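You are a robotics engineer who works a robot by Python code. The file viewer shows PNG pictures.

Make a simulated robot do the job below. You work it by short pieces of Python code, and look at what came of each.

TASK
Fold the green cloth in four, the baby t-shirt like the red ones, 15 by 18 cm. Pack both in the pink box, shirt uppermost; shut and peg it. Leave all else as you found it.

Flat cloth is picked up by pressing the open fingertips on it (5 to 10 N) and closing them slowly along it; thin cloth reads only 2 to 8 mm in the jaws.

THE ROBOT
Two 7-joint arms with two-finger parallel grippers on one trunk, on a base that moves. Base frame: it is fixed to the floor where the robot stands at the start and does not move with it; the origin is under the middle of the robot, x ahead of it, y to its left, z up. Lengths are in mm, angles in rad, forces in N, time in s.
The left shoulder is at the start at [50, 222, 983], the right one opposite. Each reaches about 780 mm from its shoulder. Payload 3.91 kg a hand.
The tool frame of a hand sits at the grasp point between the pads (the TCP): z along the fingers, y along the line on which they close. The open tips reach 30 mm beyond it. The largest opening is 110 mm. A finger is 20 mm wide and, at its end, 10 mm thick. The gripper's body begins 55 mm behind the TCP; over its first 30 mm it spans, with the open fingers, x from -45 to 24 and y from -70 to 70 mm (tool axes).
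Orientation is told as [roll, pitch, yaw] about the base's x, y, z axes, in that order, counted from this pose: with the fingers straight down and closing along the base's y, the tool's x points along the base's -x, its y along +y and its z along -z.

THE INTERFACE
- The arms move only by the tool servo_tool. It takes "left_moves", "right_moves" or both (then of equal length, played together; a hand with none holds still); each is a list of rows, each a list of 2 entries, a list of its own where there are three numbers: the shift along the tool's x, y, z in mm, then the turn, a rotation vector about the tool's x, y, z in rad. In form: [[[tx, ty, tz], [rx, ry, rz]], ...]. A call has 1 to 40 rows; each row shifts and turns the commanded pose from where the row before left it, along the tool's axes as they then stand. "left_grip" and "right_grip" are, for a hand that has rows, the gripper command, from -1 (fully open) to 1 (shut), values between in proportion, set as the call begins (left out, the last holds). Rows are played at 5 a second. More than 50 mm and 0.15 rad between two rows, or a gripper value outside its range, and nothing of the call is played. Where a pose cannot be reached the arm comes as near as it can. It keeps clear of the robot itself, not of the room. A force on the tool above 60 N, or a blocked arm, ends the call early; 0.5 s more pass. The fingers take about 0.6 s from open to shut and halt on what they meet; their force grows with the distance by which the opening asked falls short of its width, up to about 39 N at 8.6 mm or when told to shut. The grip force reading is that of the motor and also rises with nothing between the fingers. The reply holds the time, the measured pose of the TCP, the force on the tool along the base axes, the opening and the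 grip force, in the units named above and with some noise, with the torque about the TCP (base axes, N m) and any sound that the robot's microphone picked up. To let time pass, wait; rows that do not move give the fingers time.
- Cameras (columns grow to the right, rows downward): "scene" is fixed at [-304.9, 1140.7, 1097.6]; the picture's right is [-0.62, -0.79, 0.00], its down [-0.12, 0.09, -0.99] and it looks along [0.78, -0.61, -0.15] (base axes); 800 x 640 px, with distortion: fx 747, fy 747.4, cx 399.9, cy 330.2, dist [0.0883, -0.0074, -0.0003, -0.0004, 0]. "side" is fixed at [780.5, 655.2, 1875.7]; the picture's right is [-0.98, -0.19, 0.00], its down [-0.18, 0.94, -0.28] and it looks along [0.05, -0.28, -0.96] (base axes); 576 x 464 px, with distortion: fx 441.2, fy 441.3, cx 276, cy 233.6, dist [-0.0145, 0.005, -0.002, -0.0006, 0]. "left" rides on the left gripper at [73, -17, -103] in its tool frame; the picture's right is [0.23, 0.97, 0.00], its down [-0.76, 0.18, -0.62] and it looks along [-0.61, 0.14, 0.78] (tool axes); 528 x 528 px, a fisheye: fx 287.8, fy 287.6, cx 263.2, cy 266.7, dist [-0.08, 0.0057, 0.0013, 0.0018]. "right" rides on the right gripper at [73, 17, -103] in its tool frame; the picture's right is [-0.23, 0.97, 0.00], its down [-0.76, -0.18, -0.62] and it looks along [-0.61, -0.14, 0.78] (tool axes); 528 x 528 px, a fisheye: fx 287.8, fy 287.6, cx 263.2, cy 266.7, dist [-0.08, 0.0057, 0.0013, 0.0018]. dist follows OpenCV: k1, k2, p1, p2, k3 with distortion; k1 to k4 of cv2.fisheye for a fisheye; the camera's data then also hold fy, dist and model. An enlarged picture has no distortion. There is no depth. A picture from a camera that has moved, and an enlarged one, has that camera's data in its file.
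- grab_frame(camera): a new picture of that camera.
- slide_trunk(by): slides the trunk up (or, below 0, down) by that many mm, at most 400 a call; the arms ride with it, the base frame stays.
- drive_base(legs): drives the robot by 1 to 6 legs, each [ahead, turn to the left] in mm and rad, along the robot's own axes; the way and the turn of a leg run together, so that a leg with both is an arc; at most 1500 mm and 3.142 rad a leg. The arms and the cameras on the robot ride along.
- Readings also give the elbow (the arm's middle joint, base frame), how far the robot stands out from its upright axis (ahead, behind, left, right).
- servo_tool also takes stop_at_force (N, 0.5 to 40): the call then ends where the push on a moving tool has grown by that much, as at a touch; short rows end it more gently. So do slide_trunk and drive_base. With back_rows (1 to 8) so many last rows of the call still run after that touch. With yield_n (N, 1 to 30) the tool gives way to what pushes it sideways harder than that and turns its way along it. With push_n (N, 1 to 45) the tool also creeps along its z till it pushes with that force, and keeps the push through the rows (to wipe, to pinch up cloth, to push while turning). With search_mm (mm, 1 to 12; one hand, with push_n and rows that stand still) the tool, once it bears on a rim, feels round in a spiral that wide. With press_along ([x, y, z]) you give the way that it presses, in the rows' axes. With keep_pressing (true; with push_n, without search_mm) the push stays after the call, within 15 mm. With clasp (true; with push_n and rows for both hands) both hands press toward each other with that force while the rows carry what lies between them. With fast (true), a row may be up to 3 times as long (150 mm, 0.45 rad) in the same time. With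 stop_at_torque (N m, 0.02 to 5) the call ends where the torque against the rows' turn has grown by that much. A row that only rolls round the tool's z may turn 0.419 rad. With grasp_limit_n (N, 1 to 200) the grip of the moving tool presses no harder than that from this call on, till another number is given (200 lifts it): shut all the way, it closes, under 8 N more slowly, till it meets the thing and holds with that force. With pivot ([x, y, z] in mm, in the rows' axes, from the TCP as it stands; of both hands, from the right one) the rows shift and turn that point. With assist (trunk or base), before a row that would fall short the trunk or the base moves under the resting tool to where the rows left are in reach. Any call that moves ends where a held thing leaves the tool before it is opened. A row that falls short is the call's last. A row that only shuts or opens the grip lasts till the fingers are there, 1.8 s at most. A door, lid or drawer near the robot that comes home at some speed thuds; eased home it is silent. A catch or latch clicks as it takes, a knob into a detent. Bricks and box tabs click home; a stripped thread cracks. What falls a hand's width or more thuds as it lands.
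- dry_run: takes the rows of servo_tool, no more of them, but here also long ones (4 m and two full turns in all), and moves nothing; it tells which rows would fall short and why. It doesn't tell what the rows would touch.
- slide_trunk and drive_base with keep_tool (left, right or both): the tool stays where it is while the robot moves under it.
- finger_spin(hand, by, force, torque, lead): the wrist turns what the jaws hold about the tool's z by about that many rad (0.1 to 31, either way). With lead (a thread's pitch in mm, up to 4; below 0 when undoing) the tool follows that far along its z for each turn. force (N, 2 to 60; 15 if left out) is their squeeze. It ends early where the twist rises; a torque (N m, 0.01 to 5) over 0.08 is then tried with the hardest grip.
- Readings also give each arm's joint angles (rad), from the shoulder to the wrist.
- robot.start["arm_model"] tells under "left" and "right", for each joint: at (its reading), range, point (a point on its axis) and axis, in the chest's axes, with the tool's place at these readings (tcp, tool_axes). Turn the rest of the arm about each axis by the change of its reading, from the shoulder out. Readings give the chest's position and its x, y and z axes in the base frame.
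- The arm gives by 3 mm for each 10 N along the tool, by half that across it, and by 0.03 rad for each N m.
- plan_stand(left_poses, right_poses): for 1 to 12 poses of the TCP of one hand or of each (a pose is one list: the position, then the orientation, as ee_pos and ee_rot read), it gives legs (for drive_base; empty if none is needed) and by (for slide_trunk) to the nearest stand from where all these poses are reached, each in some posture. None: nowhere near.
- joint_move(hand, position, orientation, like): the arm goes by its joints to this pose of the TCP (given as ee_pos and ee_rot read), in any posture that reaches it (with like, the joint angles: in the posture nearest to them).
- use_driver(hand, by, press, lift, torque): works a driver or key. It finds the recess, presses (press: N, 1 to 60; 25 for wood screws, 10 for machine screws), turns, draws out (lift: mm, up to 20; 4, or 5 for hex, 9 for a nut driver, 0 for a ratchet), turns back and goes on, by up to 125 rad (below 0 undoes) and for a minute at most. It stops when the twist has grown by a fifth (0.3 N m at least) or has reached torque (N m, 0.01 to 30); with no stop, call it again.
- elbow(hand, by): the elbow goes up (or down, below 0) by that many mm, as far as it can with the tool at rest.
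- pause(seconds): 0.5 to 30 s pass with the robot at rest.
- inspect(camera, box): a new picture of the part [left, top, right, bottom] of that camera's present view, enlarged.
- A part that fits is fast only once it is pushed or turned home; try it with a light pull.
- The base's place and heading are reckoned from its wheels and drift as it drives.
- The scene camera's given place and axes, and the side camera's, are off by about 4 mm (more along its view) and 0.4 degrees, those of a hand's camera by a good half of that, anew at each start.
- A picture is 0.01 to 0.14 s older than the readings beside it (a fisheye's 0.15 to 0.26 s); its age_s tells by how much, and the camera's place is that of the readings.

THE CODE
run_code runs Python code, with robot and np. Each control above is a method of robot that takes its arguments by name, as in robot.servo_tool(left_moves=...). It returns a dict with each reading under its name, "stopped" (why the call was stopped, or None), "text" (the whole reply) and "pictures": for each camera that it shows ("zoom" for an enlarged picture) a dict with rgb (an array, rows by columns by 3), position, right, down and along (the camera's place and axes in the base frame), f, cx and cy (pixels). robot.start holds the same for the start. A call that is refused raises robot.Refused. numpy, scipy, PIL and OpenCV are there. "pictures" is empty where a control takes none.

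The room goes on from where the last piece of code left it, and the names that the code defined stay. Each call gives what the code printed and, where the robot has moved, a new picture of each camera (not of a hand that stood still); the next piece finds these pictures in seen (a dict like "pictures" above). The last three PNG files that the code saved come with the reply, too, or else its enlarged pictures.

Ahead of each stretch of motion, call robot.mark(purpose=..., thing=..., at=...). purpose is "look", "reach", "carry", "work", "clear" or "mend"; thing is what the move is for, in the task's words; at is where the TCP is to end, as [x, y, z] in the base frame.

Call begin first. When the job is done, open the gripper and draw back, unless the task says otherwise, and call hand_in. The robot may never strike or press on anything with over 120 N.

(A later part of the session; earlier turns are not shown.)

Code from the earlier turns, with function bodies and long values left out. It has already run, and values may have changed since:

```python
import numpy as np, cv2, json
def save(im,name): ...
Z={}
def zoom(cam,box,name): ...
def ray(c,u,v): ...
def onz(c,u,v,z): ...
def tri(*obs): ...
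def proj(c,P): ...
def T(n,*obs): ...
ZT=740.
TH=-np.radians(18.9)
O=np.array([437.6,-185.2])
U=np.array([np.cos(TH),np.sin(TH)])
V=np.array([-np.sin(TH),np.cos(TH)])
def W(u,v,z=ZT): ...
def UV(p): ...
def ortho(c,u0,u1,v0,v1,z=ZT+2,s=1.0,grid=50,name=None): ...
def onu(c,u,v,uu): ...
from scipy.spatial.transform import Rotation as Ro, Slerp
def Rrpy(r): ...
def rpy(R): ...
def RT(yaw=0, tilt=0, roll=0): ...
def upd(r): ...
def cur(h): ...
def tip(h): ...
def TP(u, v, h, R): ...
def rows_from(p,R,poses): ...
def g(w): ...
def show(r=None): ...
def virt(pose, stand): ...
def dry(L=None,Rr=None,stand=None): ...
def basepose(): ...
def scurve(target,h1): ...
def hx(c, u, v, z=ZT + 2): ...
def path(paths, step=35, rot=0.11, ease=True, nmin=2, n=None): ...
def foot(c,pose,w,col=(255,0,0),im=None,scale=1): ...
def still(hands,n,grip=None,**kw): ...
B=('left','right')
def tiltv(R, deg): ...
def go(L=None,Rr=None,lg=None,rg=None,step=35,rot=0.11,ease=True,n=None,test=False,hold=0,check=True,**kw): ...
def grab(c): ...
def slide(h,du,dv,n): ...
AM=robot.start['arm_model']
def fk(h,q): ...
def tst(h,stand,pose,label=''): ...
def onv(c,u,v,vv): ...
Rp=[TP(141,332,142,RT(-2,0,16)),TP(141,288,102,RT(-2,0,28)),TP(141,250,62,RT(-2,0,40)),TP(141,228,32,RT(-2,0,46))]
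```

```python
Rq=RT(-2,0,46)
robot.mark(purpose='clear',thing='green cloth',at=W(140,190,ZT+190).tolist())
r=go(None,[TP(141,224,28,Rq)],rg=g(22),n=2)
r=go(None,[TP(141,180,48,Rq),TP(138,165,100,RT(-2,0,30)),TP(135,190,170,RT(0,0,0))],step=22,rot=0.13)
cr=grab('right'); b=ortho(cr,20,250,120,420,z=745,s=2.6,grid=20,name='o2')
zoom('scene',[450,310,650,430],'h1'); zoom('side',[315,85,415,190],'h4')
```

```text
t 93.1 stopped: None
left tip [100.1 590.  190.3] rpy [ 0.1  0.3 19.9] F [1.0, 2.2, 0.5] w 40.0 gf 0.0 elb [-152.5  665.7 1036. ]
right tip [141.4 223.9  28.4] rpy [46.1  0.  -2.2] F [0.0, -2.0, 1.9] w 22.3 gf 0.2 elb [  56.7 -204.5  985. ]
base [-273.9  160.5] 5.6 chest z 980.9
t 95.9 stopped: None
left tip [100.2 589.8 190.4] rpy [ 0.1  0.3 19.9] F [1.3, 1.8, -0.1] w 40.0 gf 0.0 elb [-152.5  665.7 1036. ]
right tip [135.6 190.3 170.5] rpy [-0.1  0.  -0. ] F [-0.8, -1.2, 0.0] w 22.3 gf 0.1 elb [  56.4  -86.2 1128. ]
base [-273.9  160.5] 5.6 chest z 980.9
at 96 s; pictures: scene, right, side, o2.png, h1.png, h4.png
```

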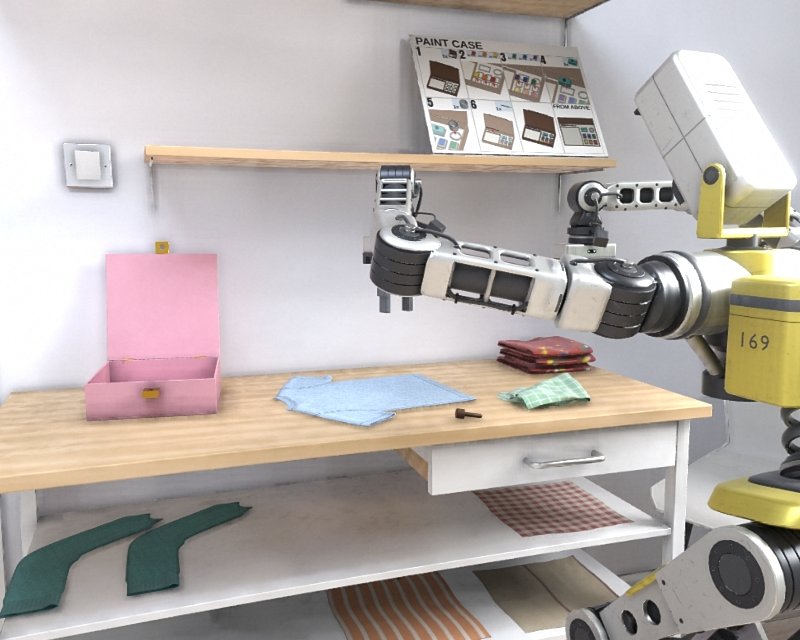

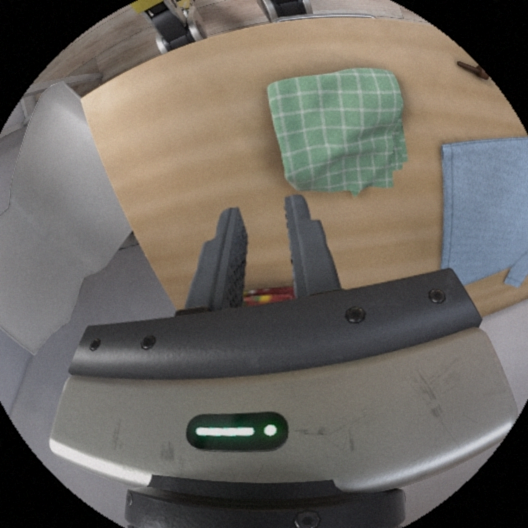

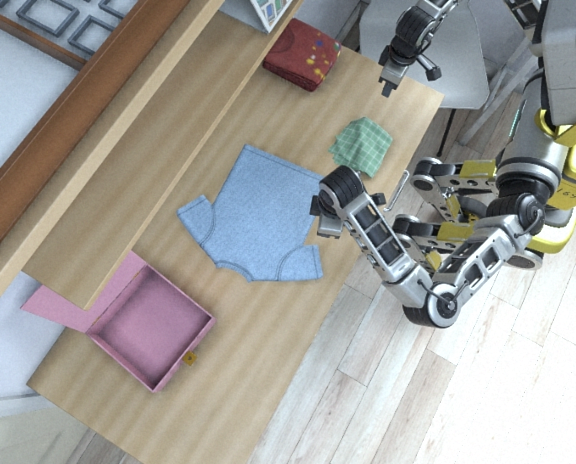

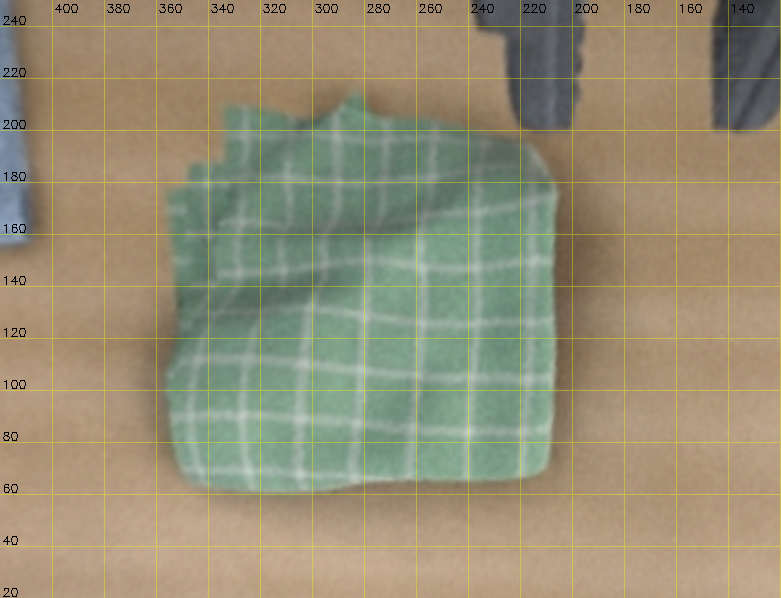

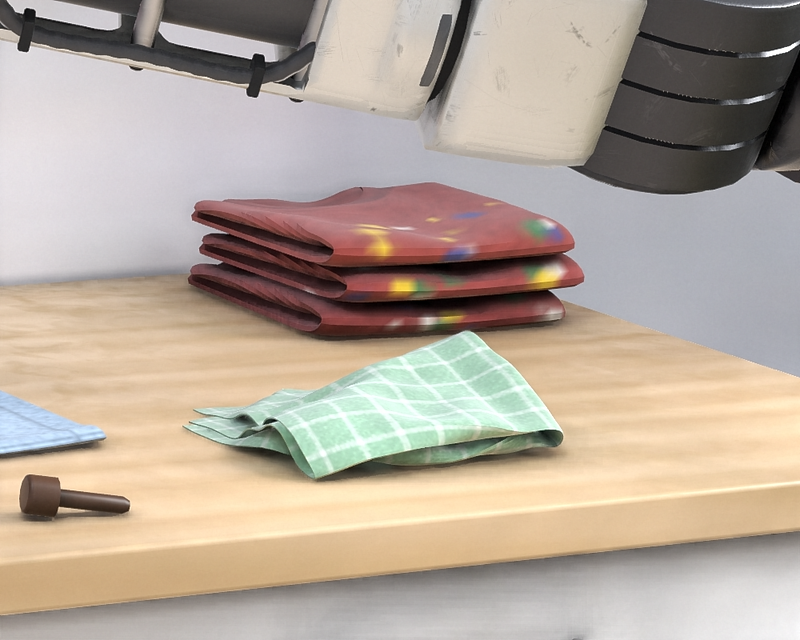

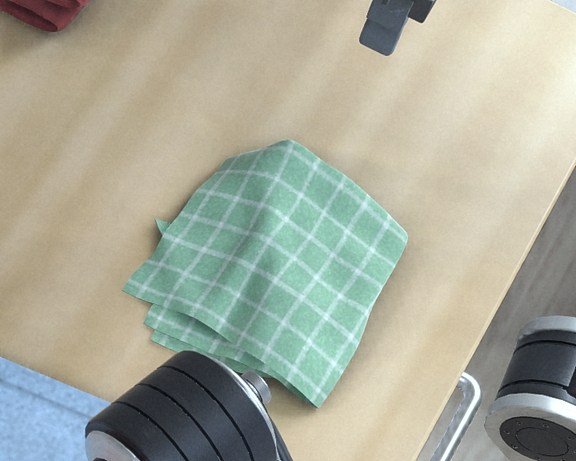

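```python
from scipy.optimize import least_squares
def ik(h,pose,stand,q0=None,zc=983):
    sp=W(stand[0],stand[1],zc); M=Ro.from_euler('z',TH+np.radians(stand[2])).as_matrix()
    p=M.T@(pose[0]-sp); R=M.T@pose[1]; rg=np.array(AM[h]['range'])
    q0=np.clip(np.array(AM[h]['at'] if q0 is None else q0,float),rg[:,0]+1e-3,rg[:,1]-1e-3)
    def f(q):
        a,Q,_=fk(h,q); return np.r_[(a-p),200*Ro.from_matrix(Q.T@R).as_rotvec(),0.3*(q-q0)]
    s=least_squares(f,q0,bounds=(rg[:,0],rg[:,1]),max_nfev=60)
    return s.x,np.linalg.norm(s.fun[:6])
st=(-240,570,0)
def leanu(R,deg): # hand top leans to +u (deg>0)
    return Ro.from_rotvec(np.radians(deg)*np.r_[V,0]).as_matrix()@R
def leanv(R,deg): # hand top leans to +v (deg>0)
    return Ro.from_rotvec(-np.radians(deg)*np.r_[U,0]).as_matrix()@R
RLs=RT(95); RRs=RT(-85)
dry([TP(100,750,150,RT(50)),TP(70,660,0,RLs),TP(-10,660,10,RLs),TP(100,670,100,leanu(RLs,15)),TP(200,680,15,leanu(RLs,35)),TP(375,700,30,RLs),TP(375,700,0,RLs),TP(160,680,20,leanu(RLs,-35)),TP(200,430,0,RT(5))],
    [TP(150,400,150,RT(-40)),TP(180,430,0,RRs),TP(100,430,10,RRs),TP(130,430,40,leanu(RRs,15)),TP(160,430,15,leanu(RRs,35)),TP(310,450,30,RRs),TP(310,450,0,RRs),TP(240,440,20,leanu(RRs,-35)),TP(140,200,100,RT(0))],st)
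```

```text
every row is in reach
at 96 s; pictures: scene, side
```

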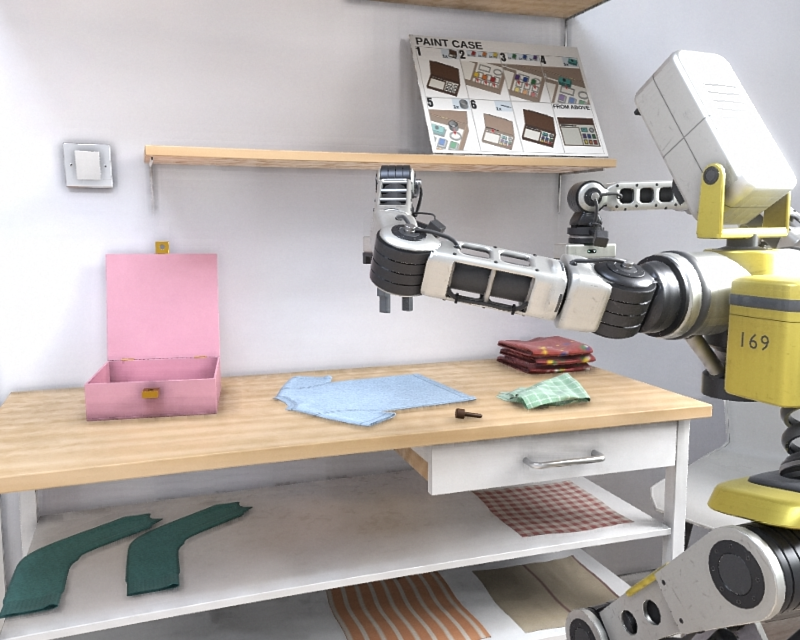

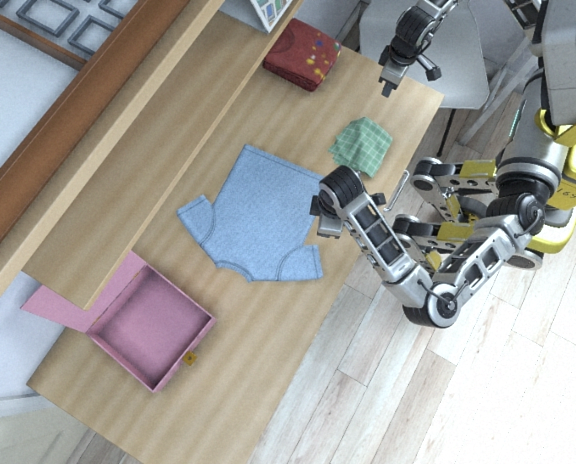

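```python
def sim(legs,p=None):
    u,v,h=basepose() if p is None else p; h=np.radians(h)
    for L,d in legs:
        k=1 if abs(d)<1e-6 else np.sin(d/2)/(d/2)
        u+=L*k*np.cos(h+d/2); v+=L*k*np.sin(h+d/2); h+=d
    return np.array([u,v,np.degrees(h)])
def three(target,a1,a3):
    h0=basepose()[2]
    def mk(x): return [[a1,float(np.radians(x[0]-h0))],[float(x[1]),0.],[a3,float(np.radians(target[2]-x[0]))]]
    s=least_squares(lambda x:sim(mk(x))[:2]-target[:2],[85,300]); return mk(s.x)
legs=three(np.array([-242,570,0]),25.,20.); print(legs,sim(legs))
robot.mark(purpose='reach',thing='baby t-shirt',at=W(75,660,ZT+32).tolist())
r=robot.drive_base(legs=legs); show(r)
```

```text
[[25.0, 1.4643529236857624], [379.95589519357486, 0.0], [20.0, -1.5612201523126905]] [-242.  570.    0.]
t 107.9 stopped: stopped in leg 3: the robot was blocked (base on something outside, right, 0.11 m up); the commanded pose is now the measured one
left tip [-309.  1133.2  190.4] rpy [ 0.   0.1 68.3] F [-1.5, 0.9, -1.4] w 40.0 gf 0.1 elb [-534.6  994.7 1035. ]
right tip [ 12.7 893.3 169.7] rpy [ 0.   0.  48.1] F [0.5, -0.6, -0.1] w 22.3 gf 0.1 elb [ 167.1  649.3 1127. ]
base [-237.3  567.4] 54.1 chest z 980.9
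at 108 s; pictures: scene, right, left, side
```

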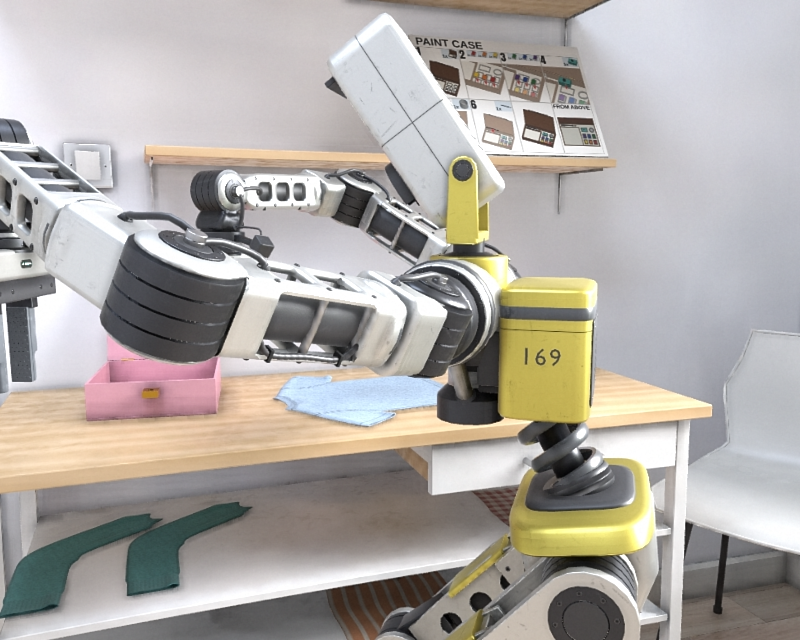

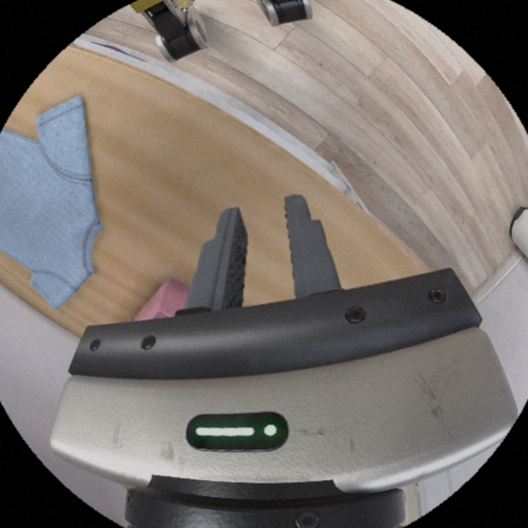

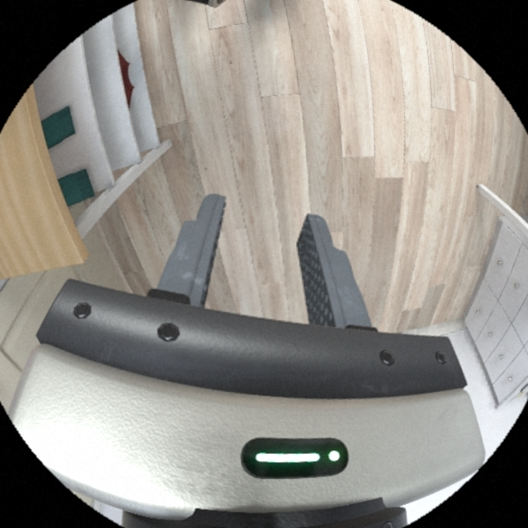

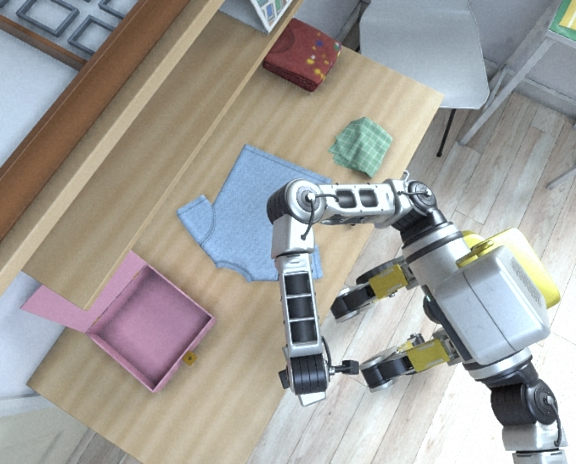

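```python
print(r['text'])
ortho(seen['right'],-80,520,480,1100,z=743,s=1.5,name='o1')
zoom('right',[40,0,340,140],'zr'); zoom('side',[310,230,460,400],'h4')
```

```text
time: 107.9
left_ee_pos: [512.4, 987.0, 960.4]
left_ee_rot: [0.0, 0.002, 0.862]
left_ft_force: [-1.5, 0.9, -1.4]
left_ft_torque: [-0.17, -0.21, 0.2]
left_grip_width: 40.0
left_grasp_force: 0.1
left_joint angles: [1.995, 1.183, -1.555, 1.607, -1.384, 1.972, -2.426]
left_elbow: [254.0, 929.0, 1035.0]
right_ee_pos: [739.0, 655.8, 939.7]
right_ee_rot: [0.0, 0.0, 0.51]
right_ft_force: [0.5, -0.6, -0.1]
right_ft_torque: [0.16, 0.23, -0.06]
right_grip_width: 22.3
right_grasp_force: 0.1
right_joint angles: [2.105, 0.262, -1.751, 1.569, -1.056, 1.546, -1.787]
right_elbow: [806.0, 375.0, 1127.0]
trunk travel left (down, up): [-223.0, 260.0]
robot x, y, heading: [396.9, 428.5, 0.615]
stands out: [460.0, 290.0, 550.0, 340.0]
chest position: [396.4, 430.5, 980.9]
chest axes: [[0.8194, 0.5732, 0.0], [-0.5732, 0.8194, 0.0001], [0.0001, -0.0001, 1.0]]
stops so far: 1
stopped in leg 3: the robot was blocked (base on something outside, right, 0.11 m up); the commanded pose is now the measured one
at 108 s; pictures: o1.png, zr.png, h4.png
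```

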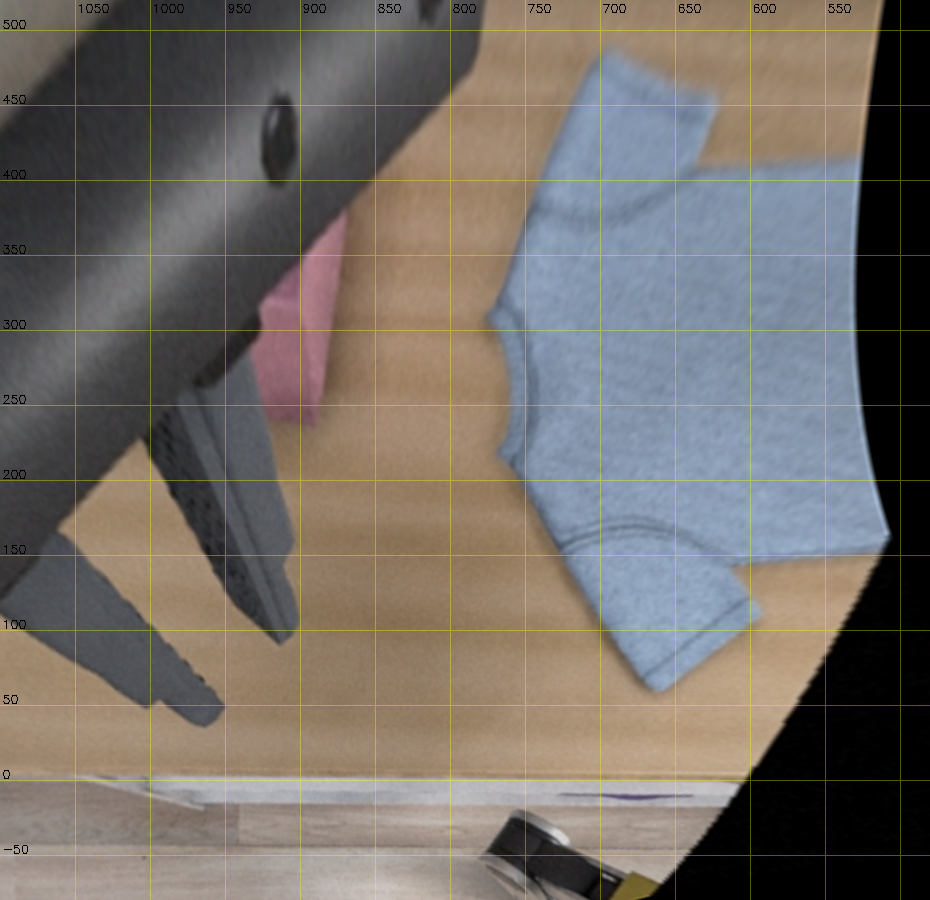

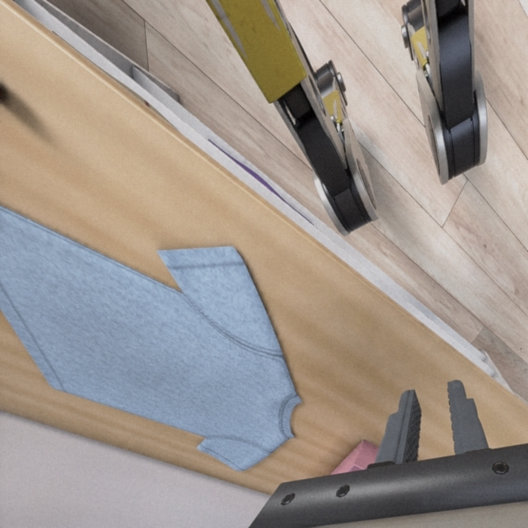

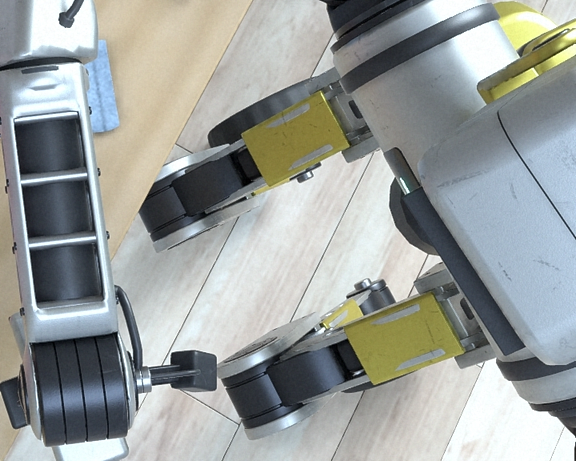

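```python
legs=[[-32.,float(-np.radians(basepose()[2]))],[26.,0.]]; print(sim(legs))
robot.mark(purpose='mend',thing='baby t-shirt',at=W(75,660,ZT+32).tolist())
r=robot.drive_base(legs=legs); show(r)
```

```text
[-238.7  553.4    0. ]
t 111.3 stopped: None
left tip [165.2 954.6 190.4] rpy [ 0.   0.1 15.7] F [0.6, 1.3, -0.1] w 40.0 gf 0.1 elb [ -80.9 1049.5 1035. ]
right tip [170.7 553.6 169.7] rpy [ 0.   0.  -4.4] F [0.3, -0.9, -0.6] w 22.3 gf 0.1 elb [  70.4  283.3 1127. ]
base [-239.8  553.6] 1.7 chest z 980.9
at 111 s; pictures: scene, right, left, side
```

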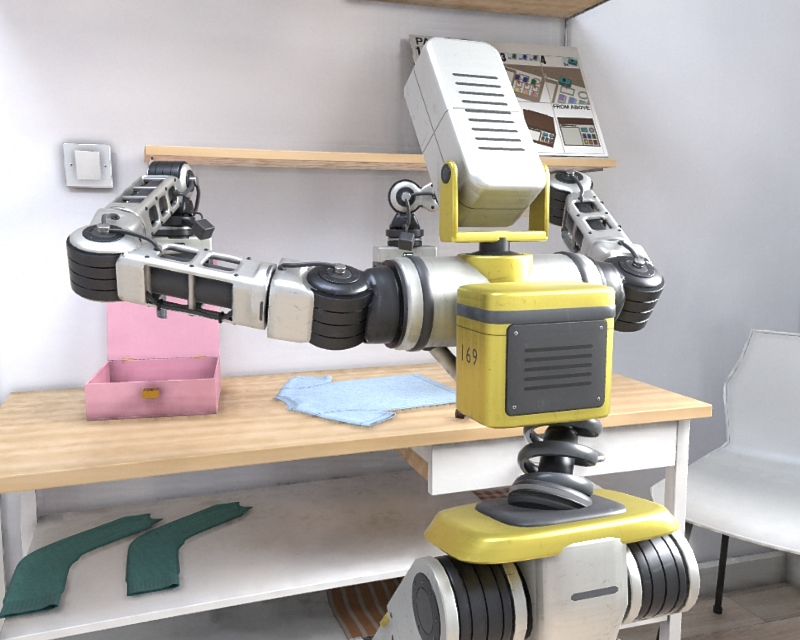

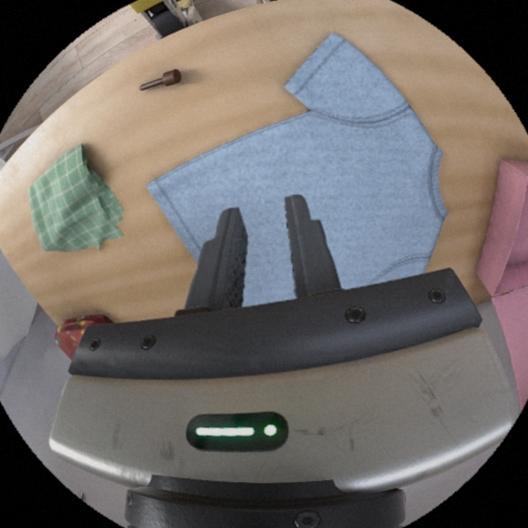

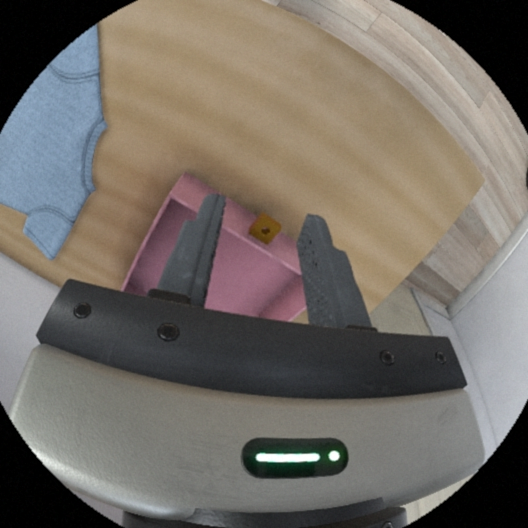

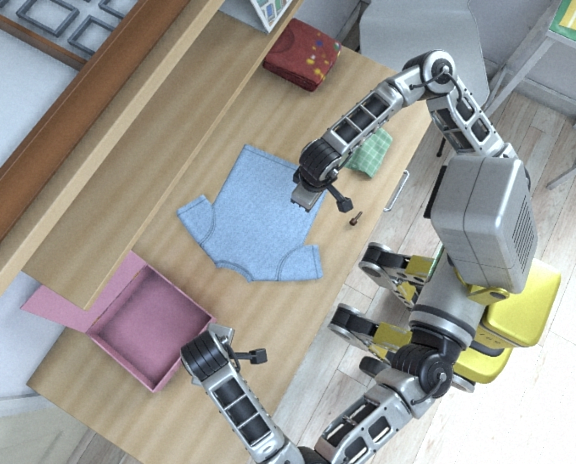

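```python
ortho(seen['right'],0,500,380,820,z=744,s=2,grid=20,name='o1')
ortho(seen['left'],0,520,620,1140,z=744,s=1.7,grid=20,name='o2')
ortho(Z['b'],0,500,380,820,z=744,s=2,grid=20,name='o3')
L2=seen['left']; R2=seen['right']
```

```text
at 111 s; pictures: o1.png, o2.png, o3.png
```

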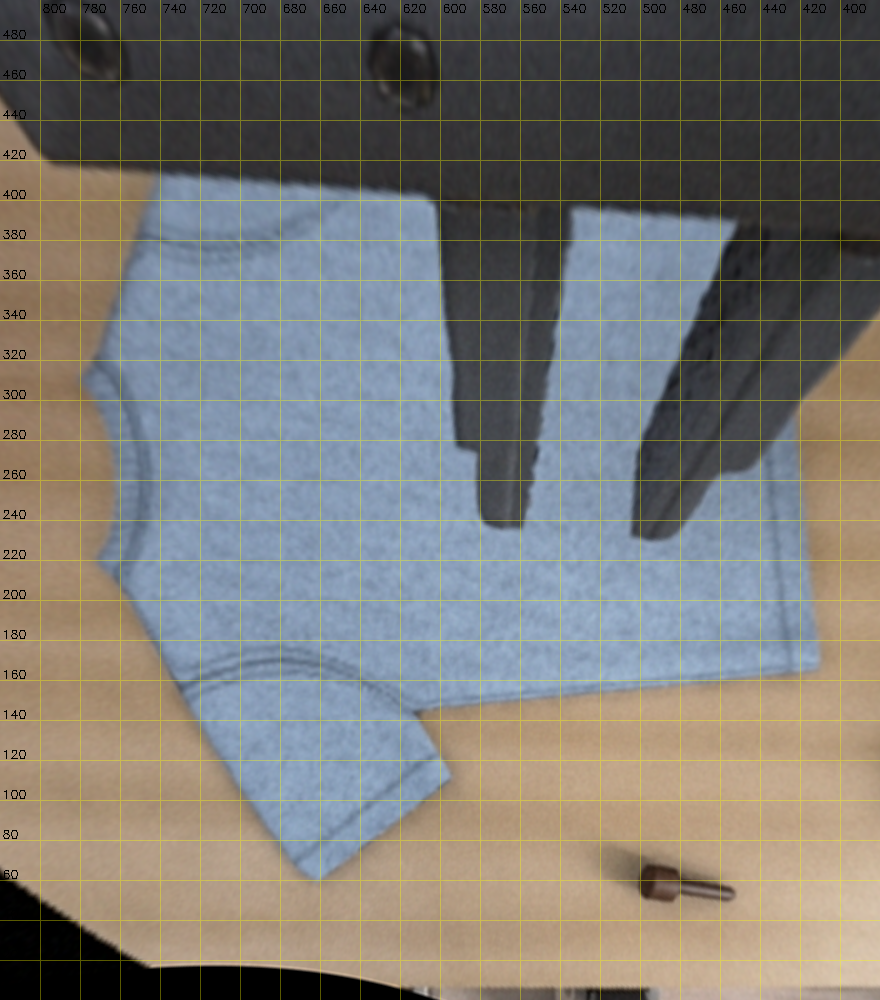

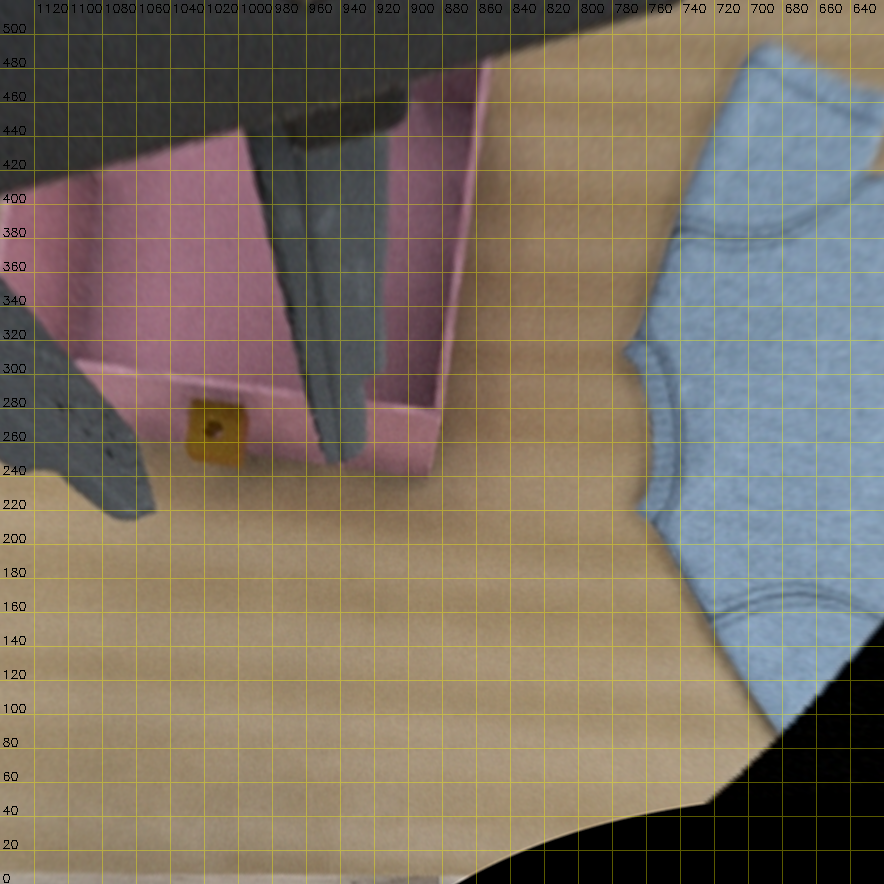

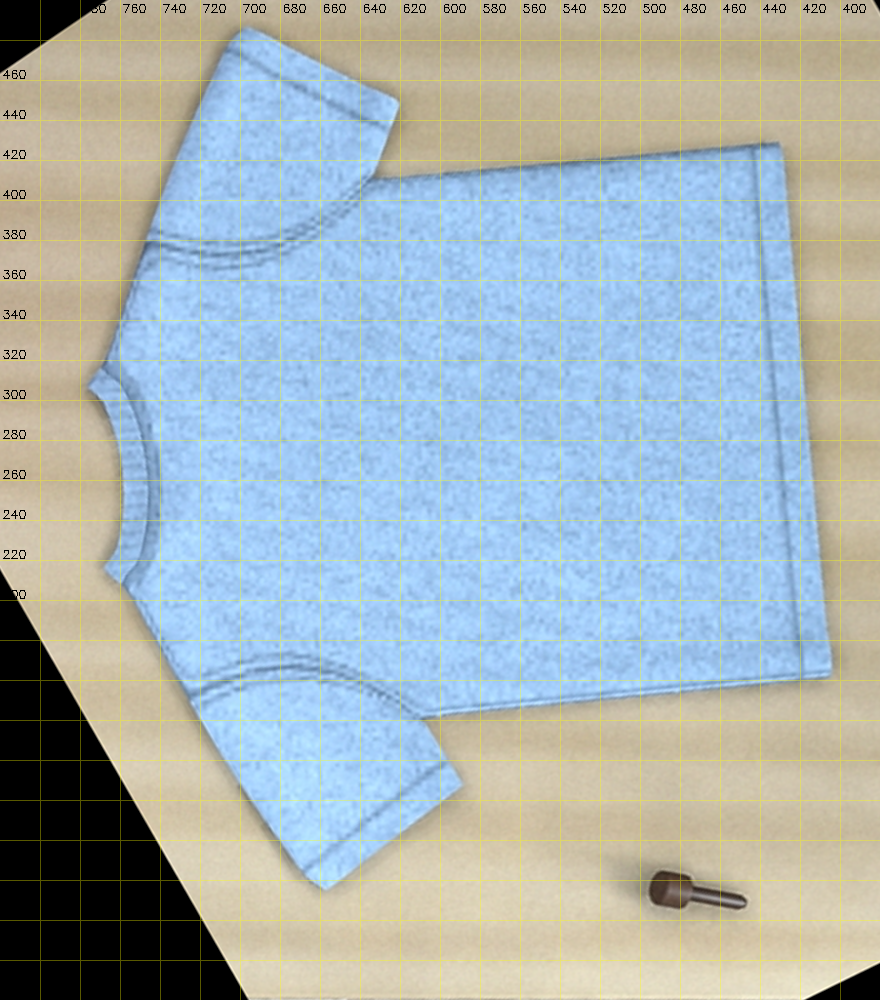

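```python
SH=dict(c=np.array([300.,420.]),a=5.6)
def Sx(w,s):
    a=np.radians(SH['a']); return SH['c']+w*np.array([np.cos(a),np.sin(a)])+s*np.array([-np.sin(a),np.cos(a)])
def toS(u,v):
    a=np.radians(SH['a']); d=np.array([u,v])-SH['c']; return np.array([d@[np.cos(a),np.sin(a)],d@[-np.sin(a),np.cos(a)]])
def leanw(R,deg): # hand top leans to +w
    a=np.radians(SH['a']); ax=-np.sin(a)*U+np.cos(a)*V
    return Ro.from_rotvec(np.radians(deg)*np.r_[ax,0]).as_matrix()@R
RLs=RT(90+SH['a']); RRs=RT(-90+SH['a'])
gL=Sx(-182,255); gR=Sx(-120.5,35); print(gL,gR)
robot.mark(purpose='reach',thing='baby t-shirt',at=W(*gL,ZT+32).tolist())
r=go([TP(115,760,130,RT(60)),TP(*gL,30,RLs)],[TP(175,470,120,RT(-50)),TP(*gR,30,leanw(RRs,-1))],lg=g(40),rg=g(40),step=35,rot=0.125)
zl=zoom('left',[170,110,360,300],'zl'); zr=zoom('right',[170,110,360,300],'zr')
im1=foot(zl,TP(*gL,3,RLs),40); im2=foot(zr,TP(*gR,3,RRs),40)
save(np.hstack([im1,im2]),'o.png')
```

```text
[ 94. 656.] [176.7 443.1]
t 114.8 stopped: None
left tip [ 93.7 655.8  29.7] rpy [ 0.1  0.  95.5] F [0.1, 1.9, 0.8] w 40.0 gf 0.0 elb [  52.5  937.8 1034. ]
right tip [176.2 443.3  29.9] rpy [  0.9  -0.1 -84.2] F [-0.4, 0.5, -1.1] w 40.3 gf 0.2 elb [  55.9  202.2 1096. ]
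base [-239.9  553.7] 1.7 chest z 980.5
['stops so far: 1']
at 115 s; pictures: scene, right, left, side, zl.png, zr.png, o.png
```

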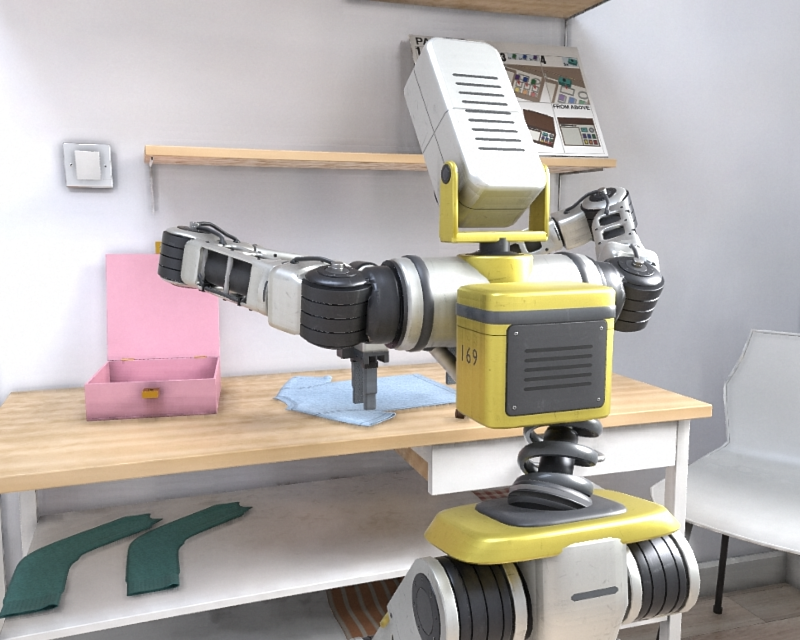

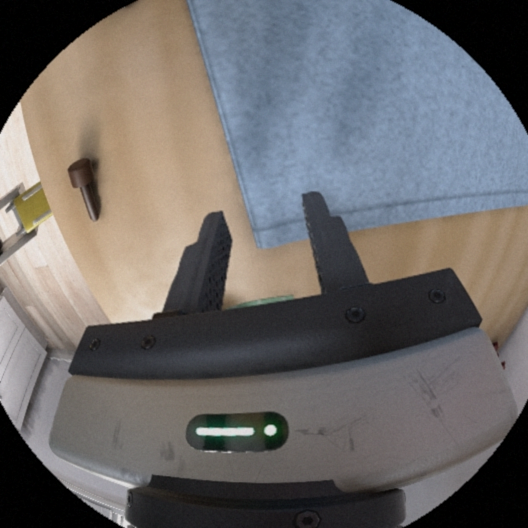

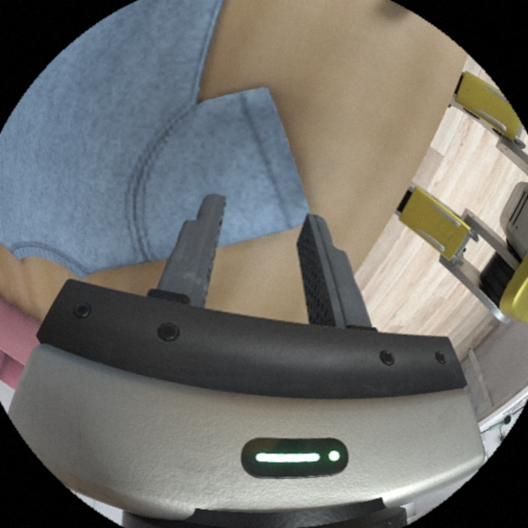

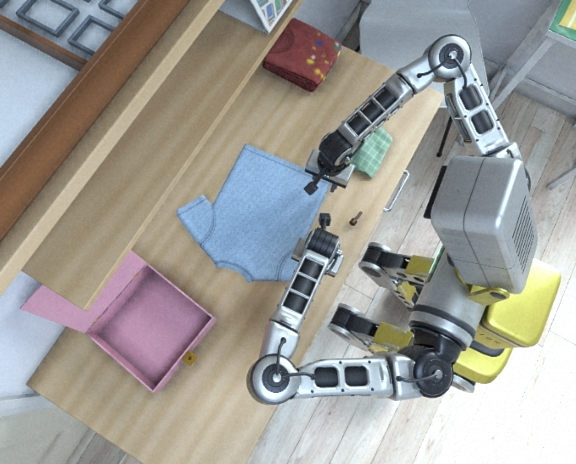

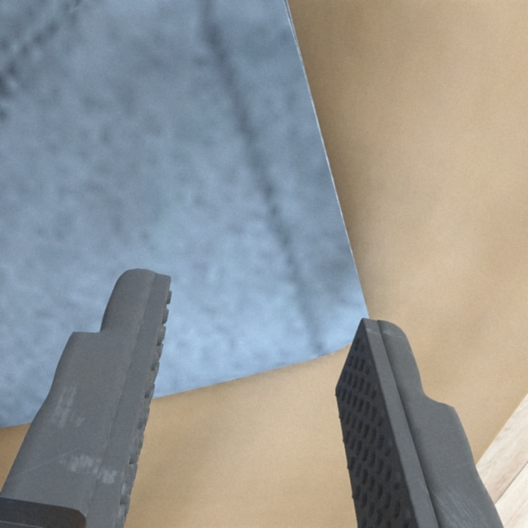

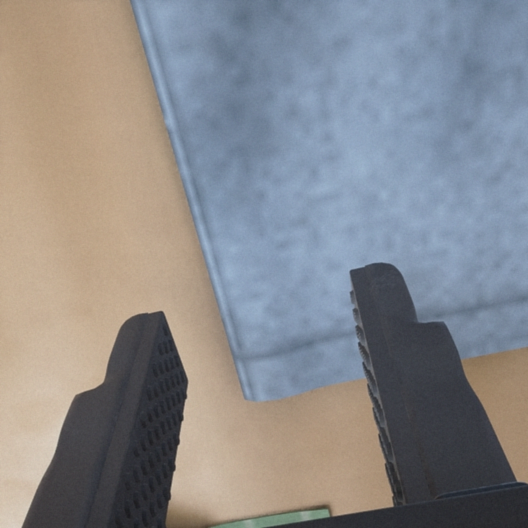

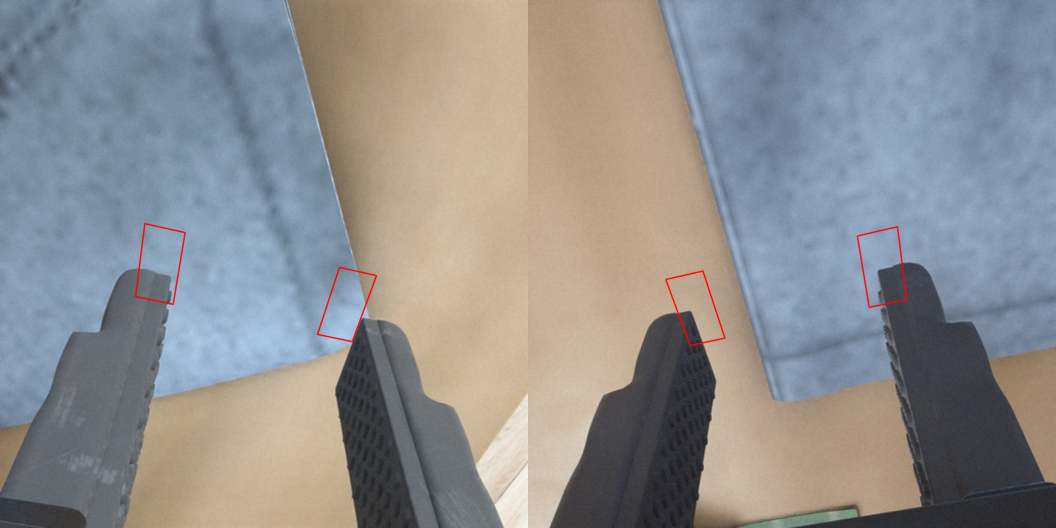

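```python
gL=Sx(-182,257); gR=Sx(-117,35)
r=go([TP(*gL,6,RLs)],[TP(*gR,6,leanw(RRs,-1))],step=14)
r=still(B,6,push_n=7)
zl=zoom('left',[170,110,360,300],'zl'); zr=zoom('right',[170,110,360,300],'zr')
```

```text
t 115.8 stopped: None
left tip [ 93.7 658.5   6.1] rpy [ 0.1  0.  95.5] F [1.3, 1.9, 0.4] w 40.0 gf 0.2 elb [  54.   939.3 1021. ]
right tip [180.8 443.3   6.7] rpy [  1.    0.2 -84.6] F [-0.6, -0.1, 1.3] w 40.3 gf 0.0 elb [  62.5  204.5 1084. ]
base [-239.8  553.6] 1.7 chest z 980.5
['stops so far: 1']
t 117.1 stopped: None
left tip [ 93.8 658.3   2.5] rpy [-0.1  0.  95.6] F [1.0, 2.4, 7.3] w 40.0 gf 0.1 elb [  54.4  938.4 1019. ]
right tip [180.8 443.3   1.7] rpy [  1.4   0.1 -84.6] F [0.3, -1.6, 7.7] w 40.3 gf 0.0 elb [  64.4  205.1 1081. ]
base [-239.9  553.5] 1.7 chest z 980.7
['stops so far: 1']
at 117 s; pictures: scene, right, left, side, zl.png, zr.png
```

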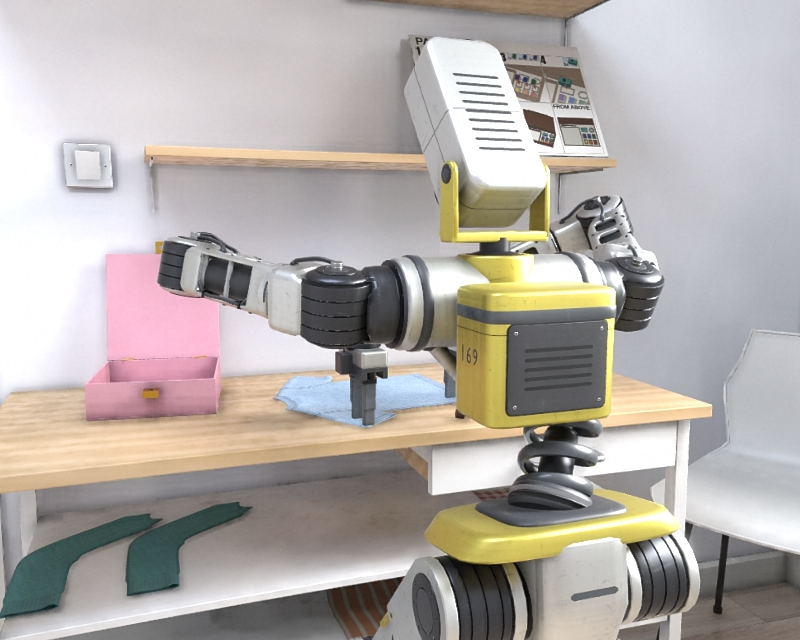

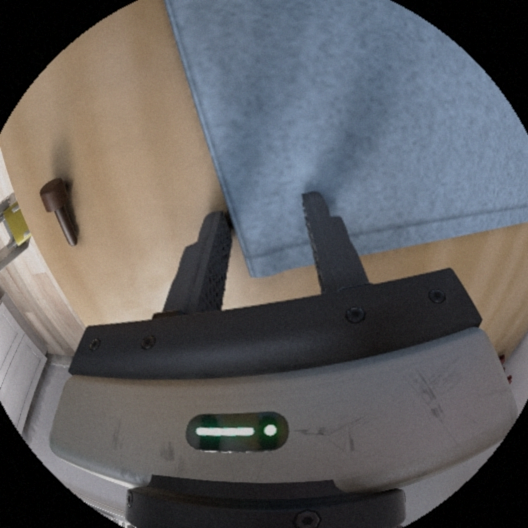

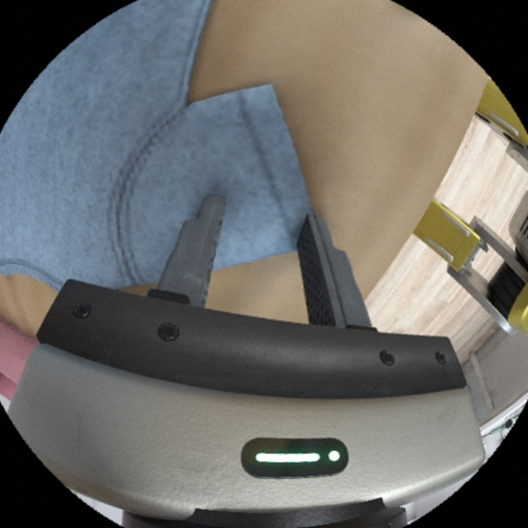

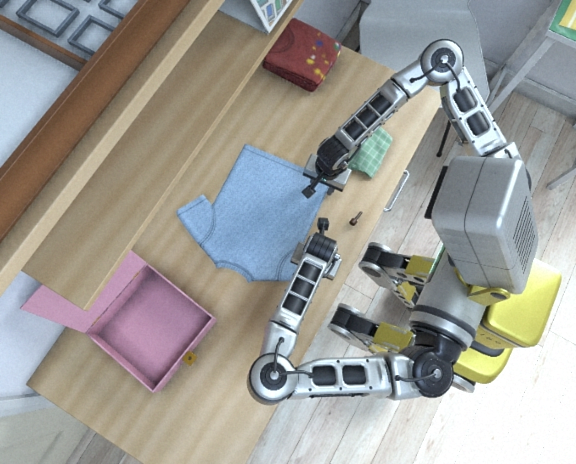

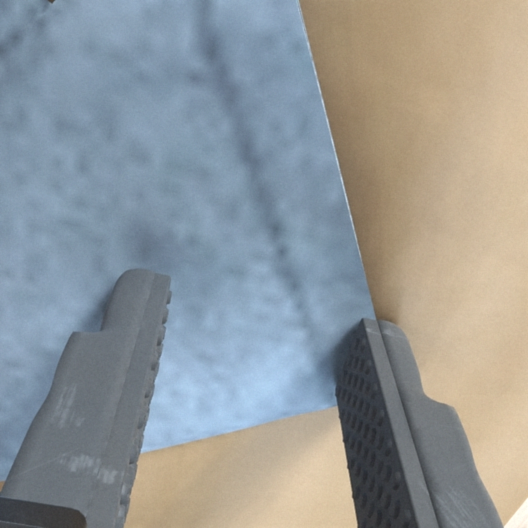

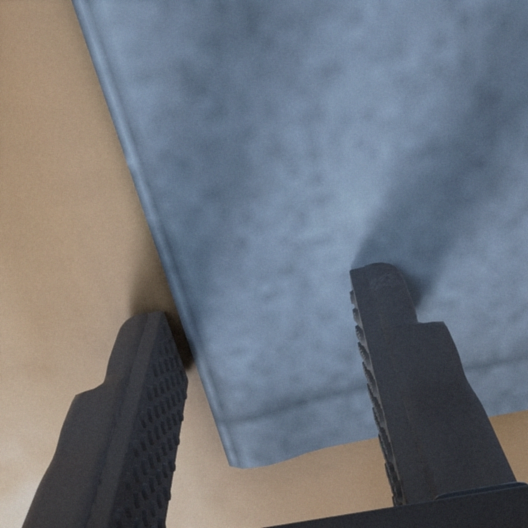

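```python
robot.mark(purpose='work',thing='baby t-shirt',at=W(*gL,ZT+32).tolist())
r=still(B,2,grip=1,push_n=7)
zl=zoom('left',[150,90,380,320],'zl'); zr=zoom('right',[150,90,380,320],'zr')
```

```text
t 119.3 stopped: None
left tip [ 94.4 658.    2.6] rpy [-0.3  0.2 95.5] F [1.2, 2.2, 7.1] w 3.5 gf 29.3 elb [  54.   939.3 1019. ]
right tip [181.2 443.8   2.2] rpy [  1.4   0.1 -84.5] F [1.2, -1.1, 8.0] w 3.2 gf 39.0 elb [  64.4  205.1 1081. ]
base [-239.8  553.6] 1.7 chest z 980.5
['stops so far: 1']
at 119 s; pictures: scene, right, left, side, zl.png, zr.png
```

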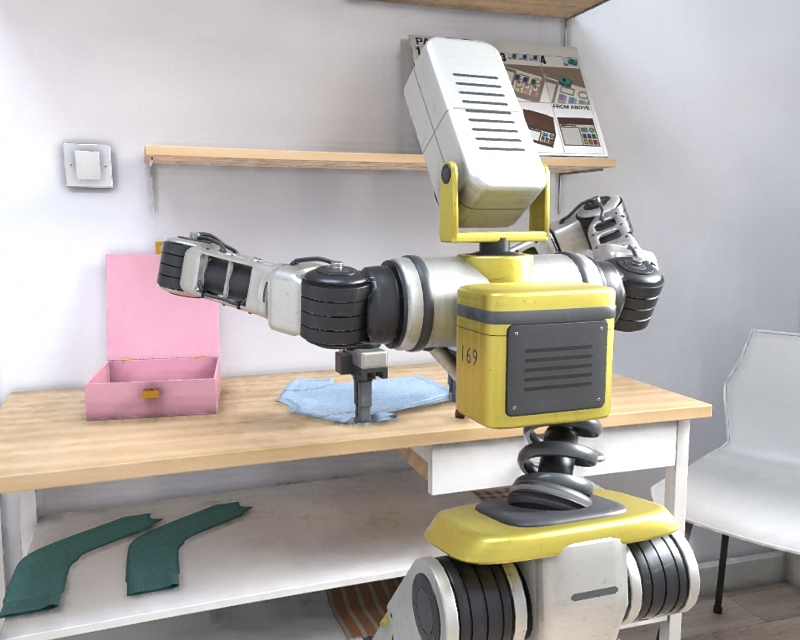

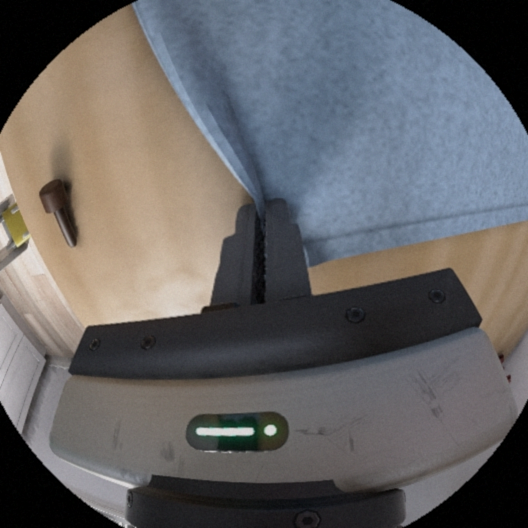

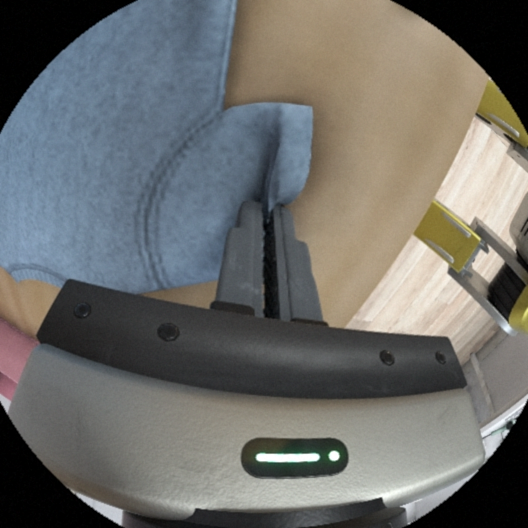

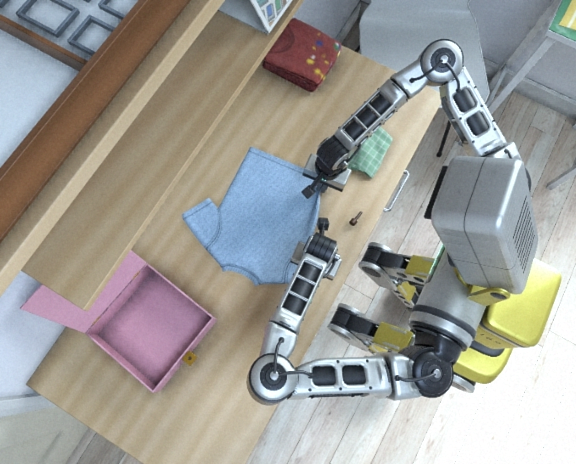

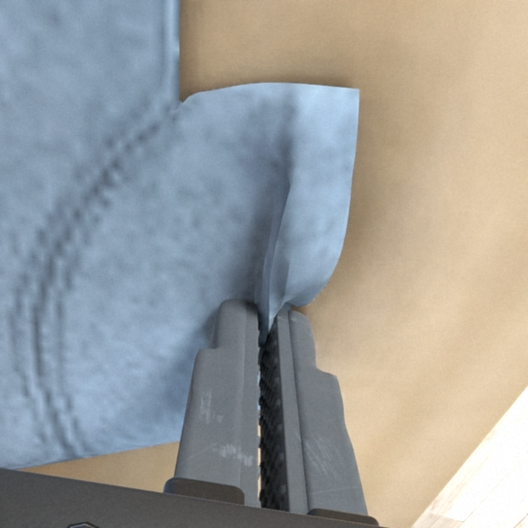

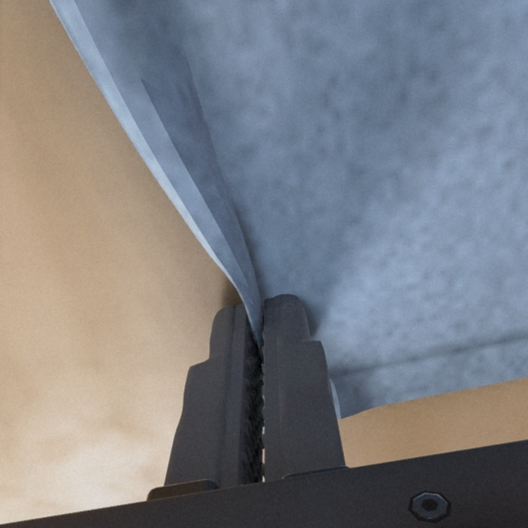

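```python
SH['c']=np.array([300.,420.])-92*np.array([np.cos(np.radians(5.6)),np.sin(np.radians(5.6))])
def SP(w,s,h,R): return TP(*Sx(w,s),h,R)
Lp=[SP(-112,257,28,RLs),SP(-152,257,46,RLs),SP(-122,257,80,leanw(RLs,6)),SP(-78,257,92,leanw(RLs,12))]
Rp=[SP(-52,35,20,RRs),SP(-91,35,26,RRs),SP(-85,35,29,leanw(RRs,6)),SP(-75,35,31,leanw(RRs,12))]
robot.mark(purpose='work',thing='baby t-shirt',at=Lp[-1][0].tolist())
r=go(Lp,Rp,step=14)
zoom('side',[170,120,380,320],'h4')
ortho(Z['h4'],0,440,380,820,z=744,s=2,grid=20,name='o1')
```

```text
t 123.0 stopped: None
left tip [105.6 659.5  89.3] rpy [12.1 -0.4 95.7] F [-1.1, 0.2, -0.5] w 3.5 gf 29.0 elb [  52.8  933.6 1044. ]
right tip [129.3 438.3  27.7] rpy [-12.3   0.  -84.5] F [0.3, -0.4, 0.8] w 2.9 gf 38.8 elb [  60.   199.4 1085. ]
base [-239.8  553.6] 1.7 chest z 981.2
['stops so far: 1']
at 123 s; pictures: scene, right, left, side, h4.png, o1.png
```

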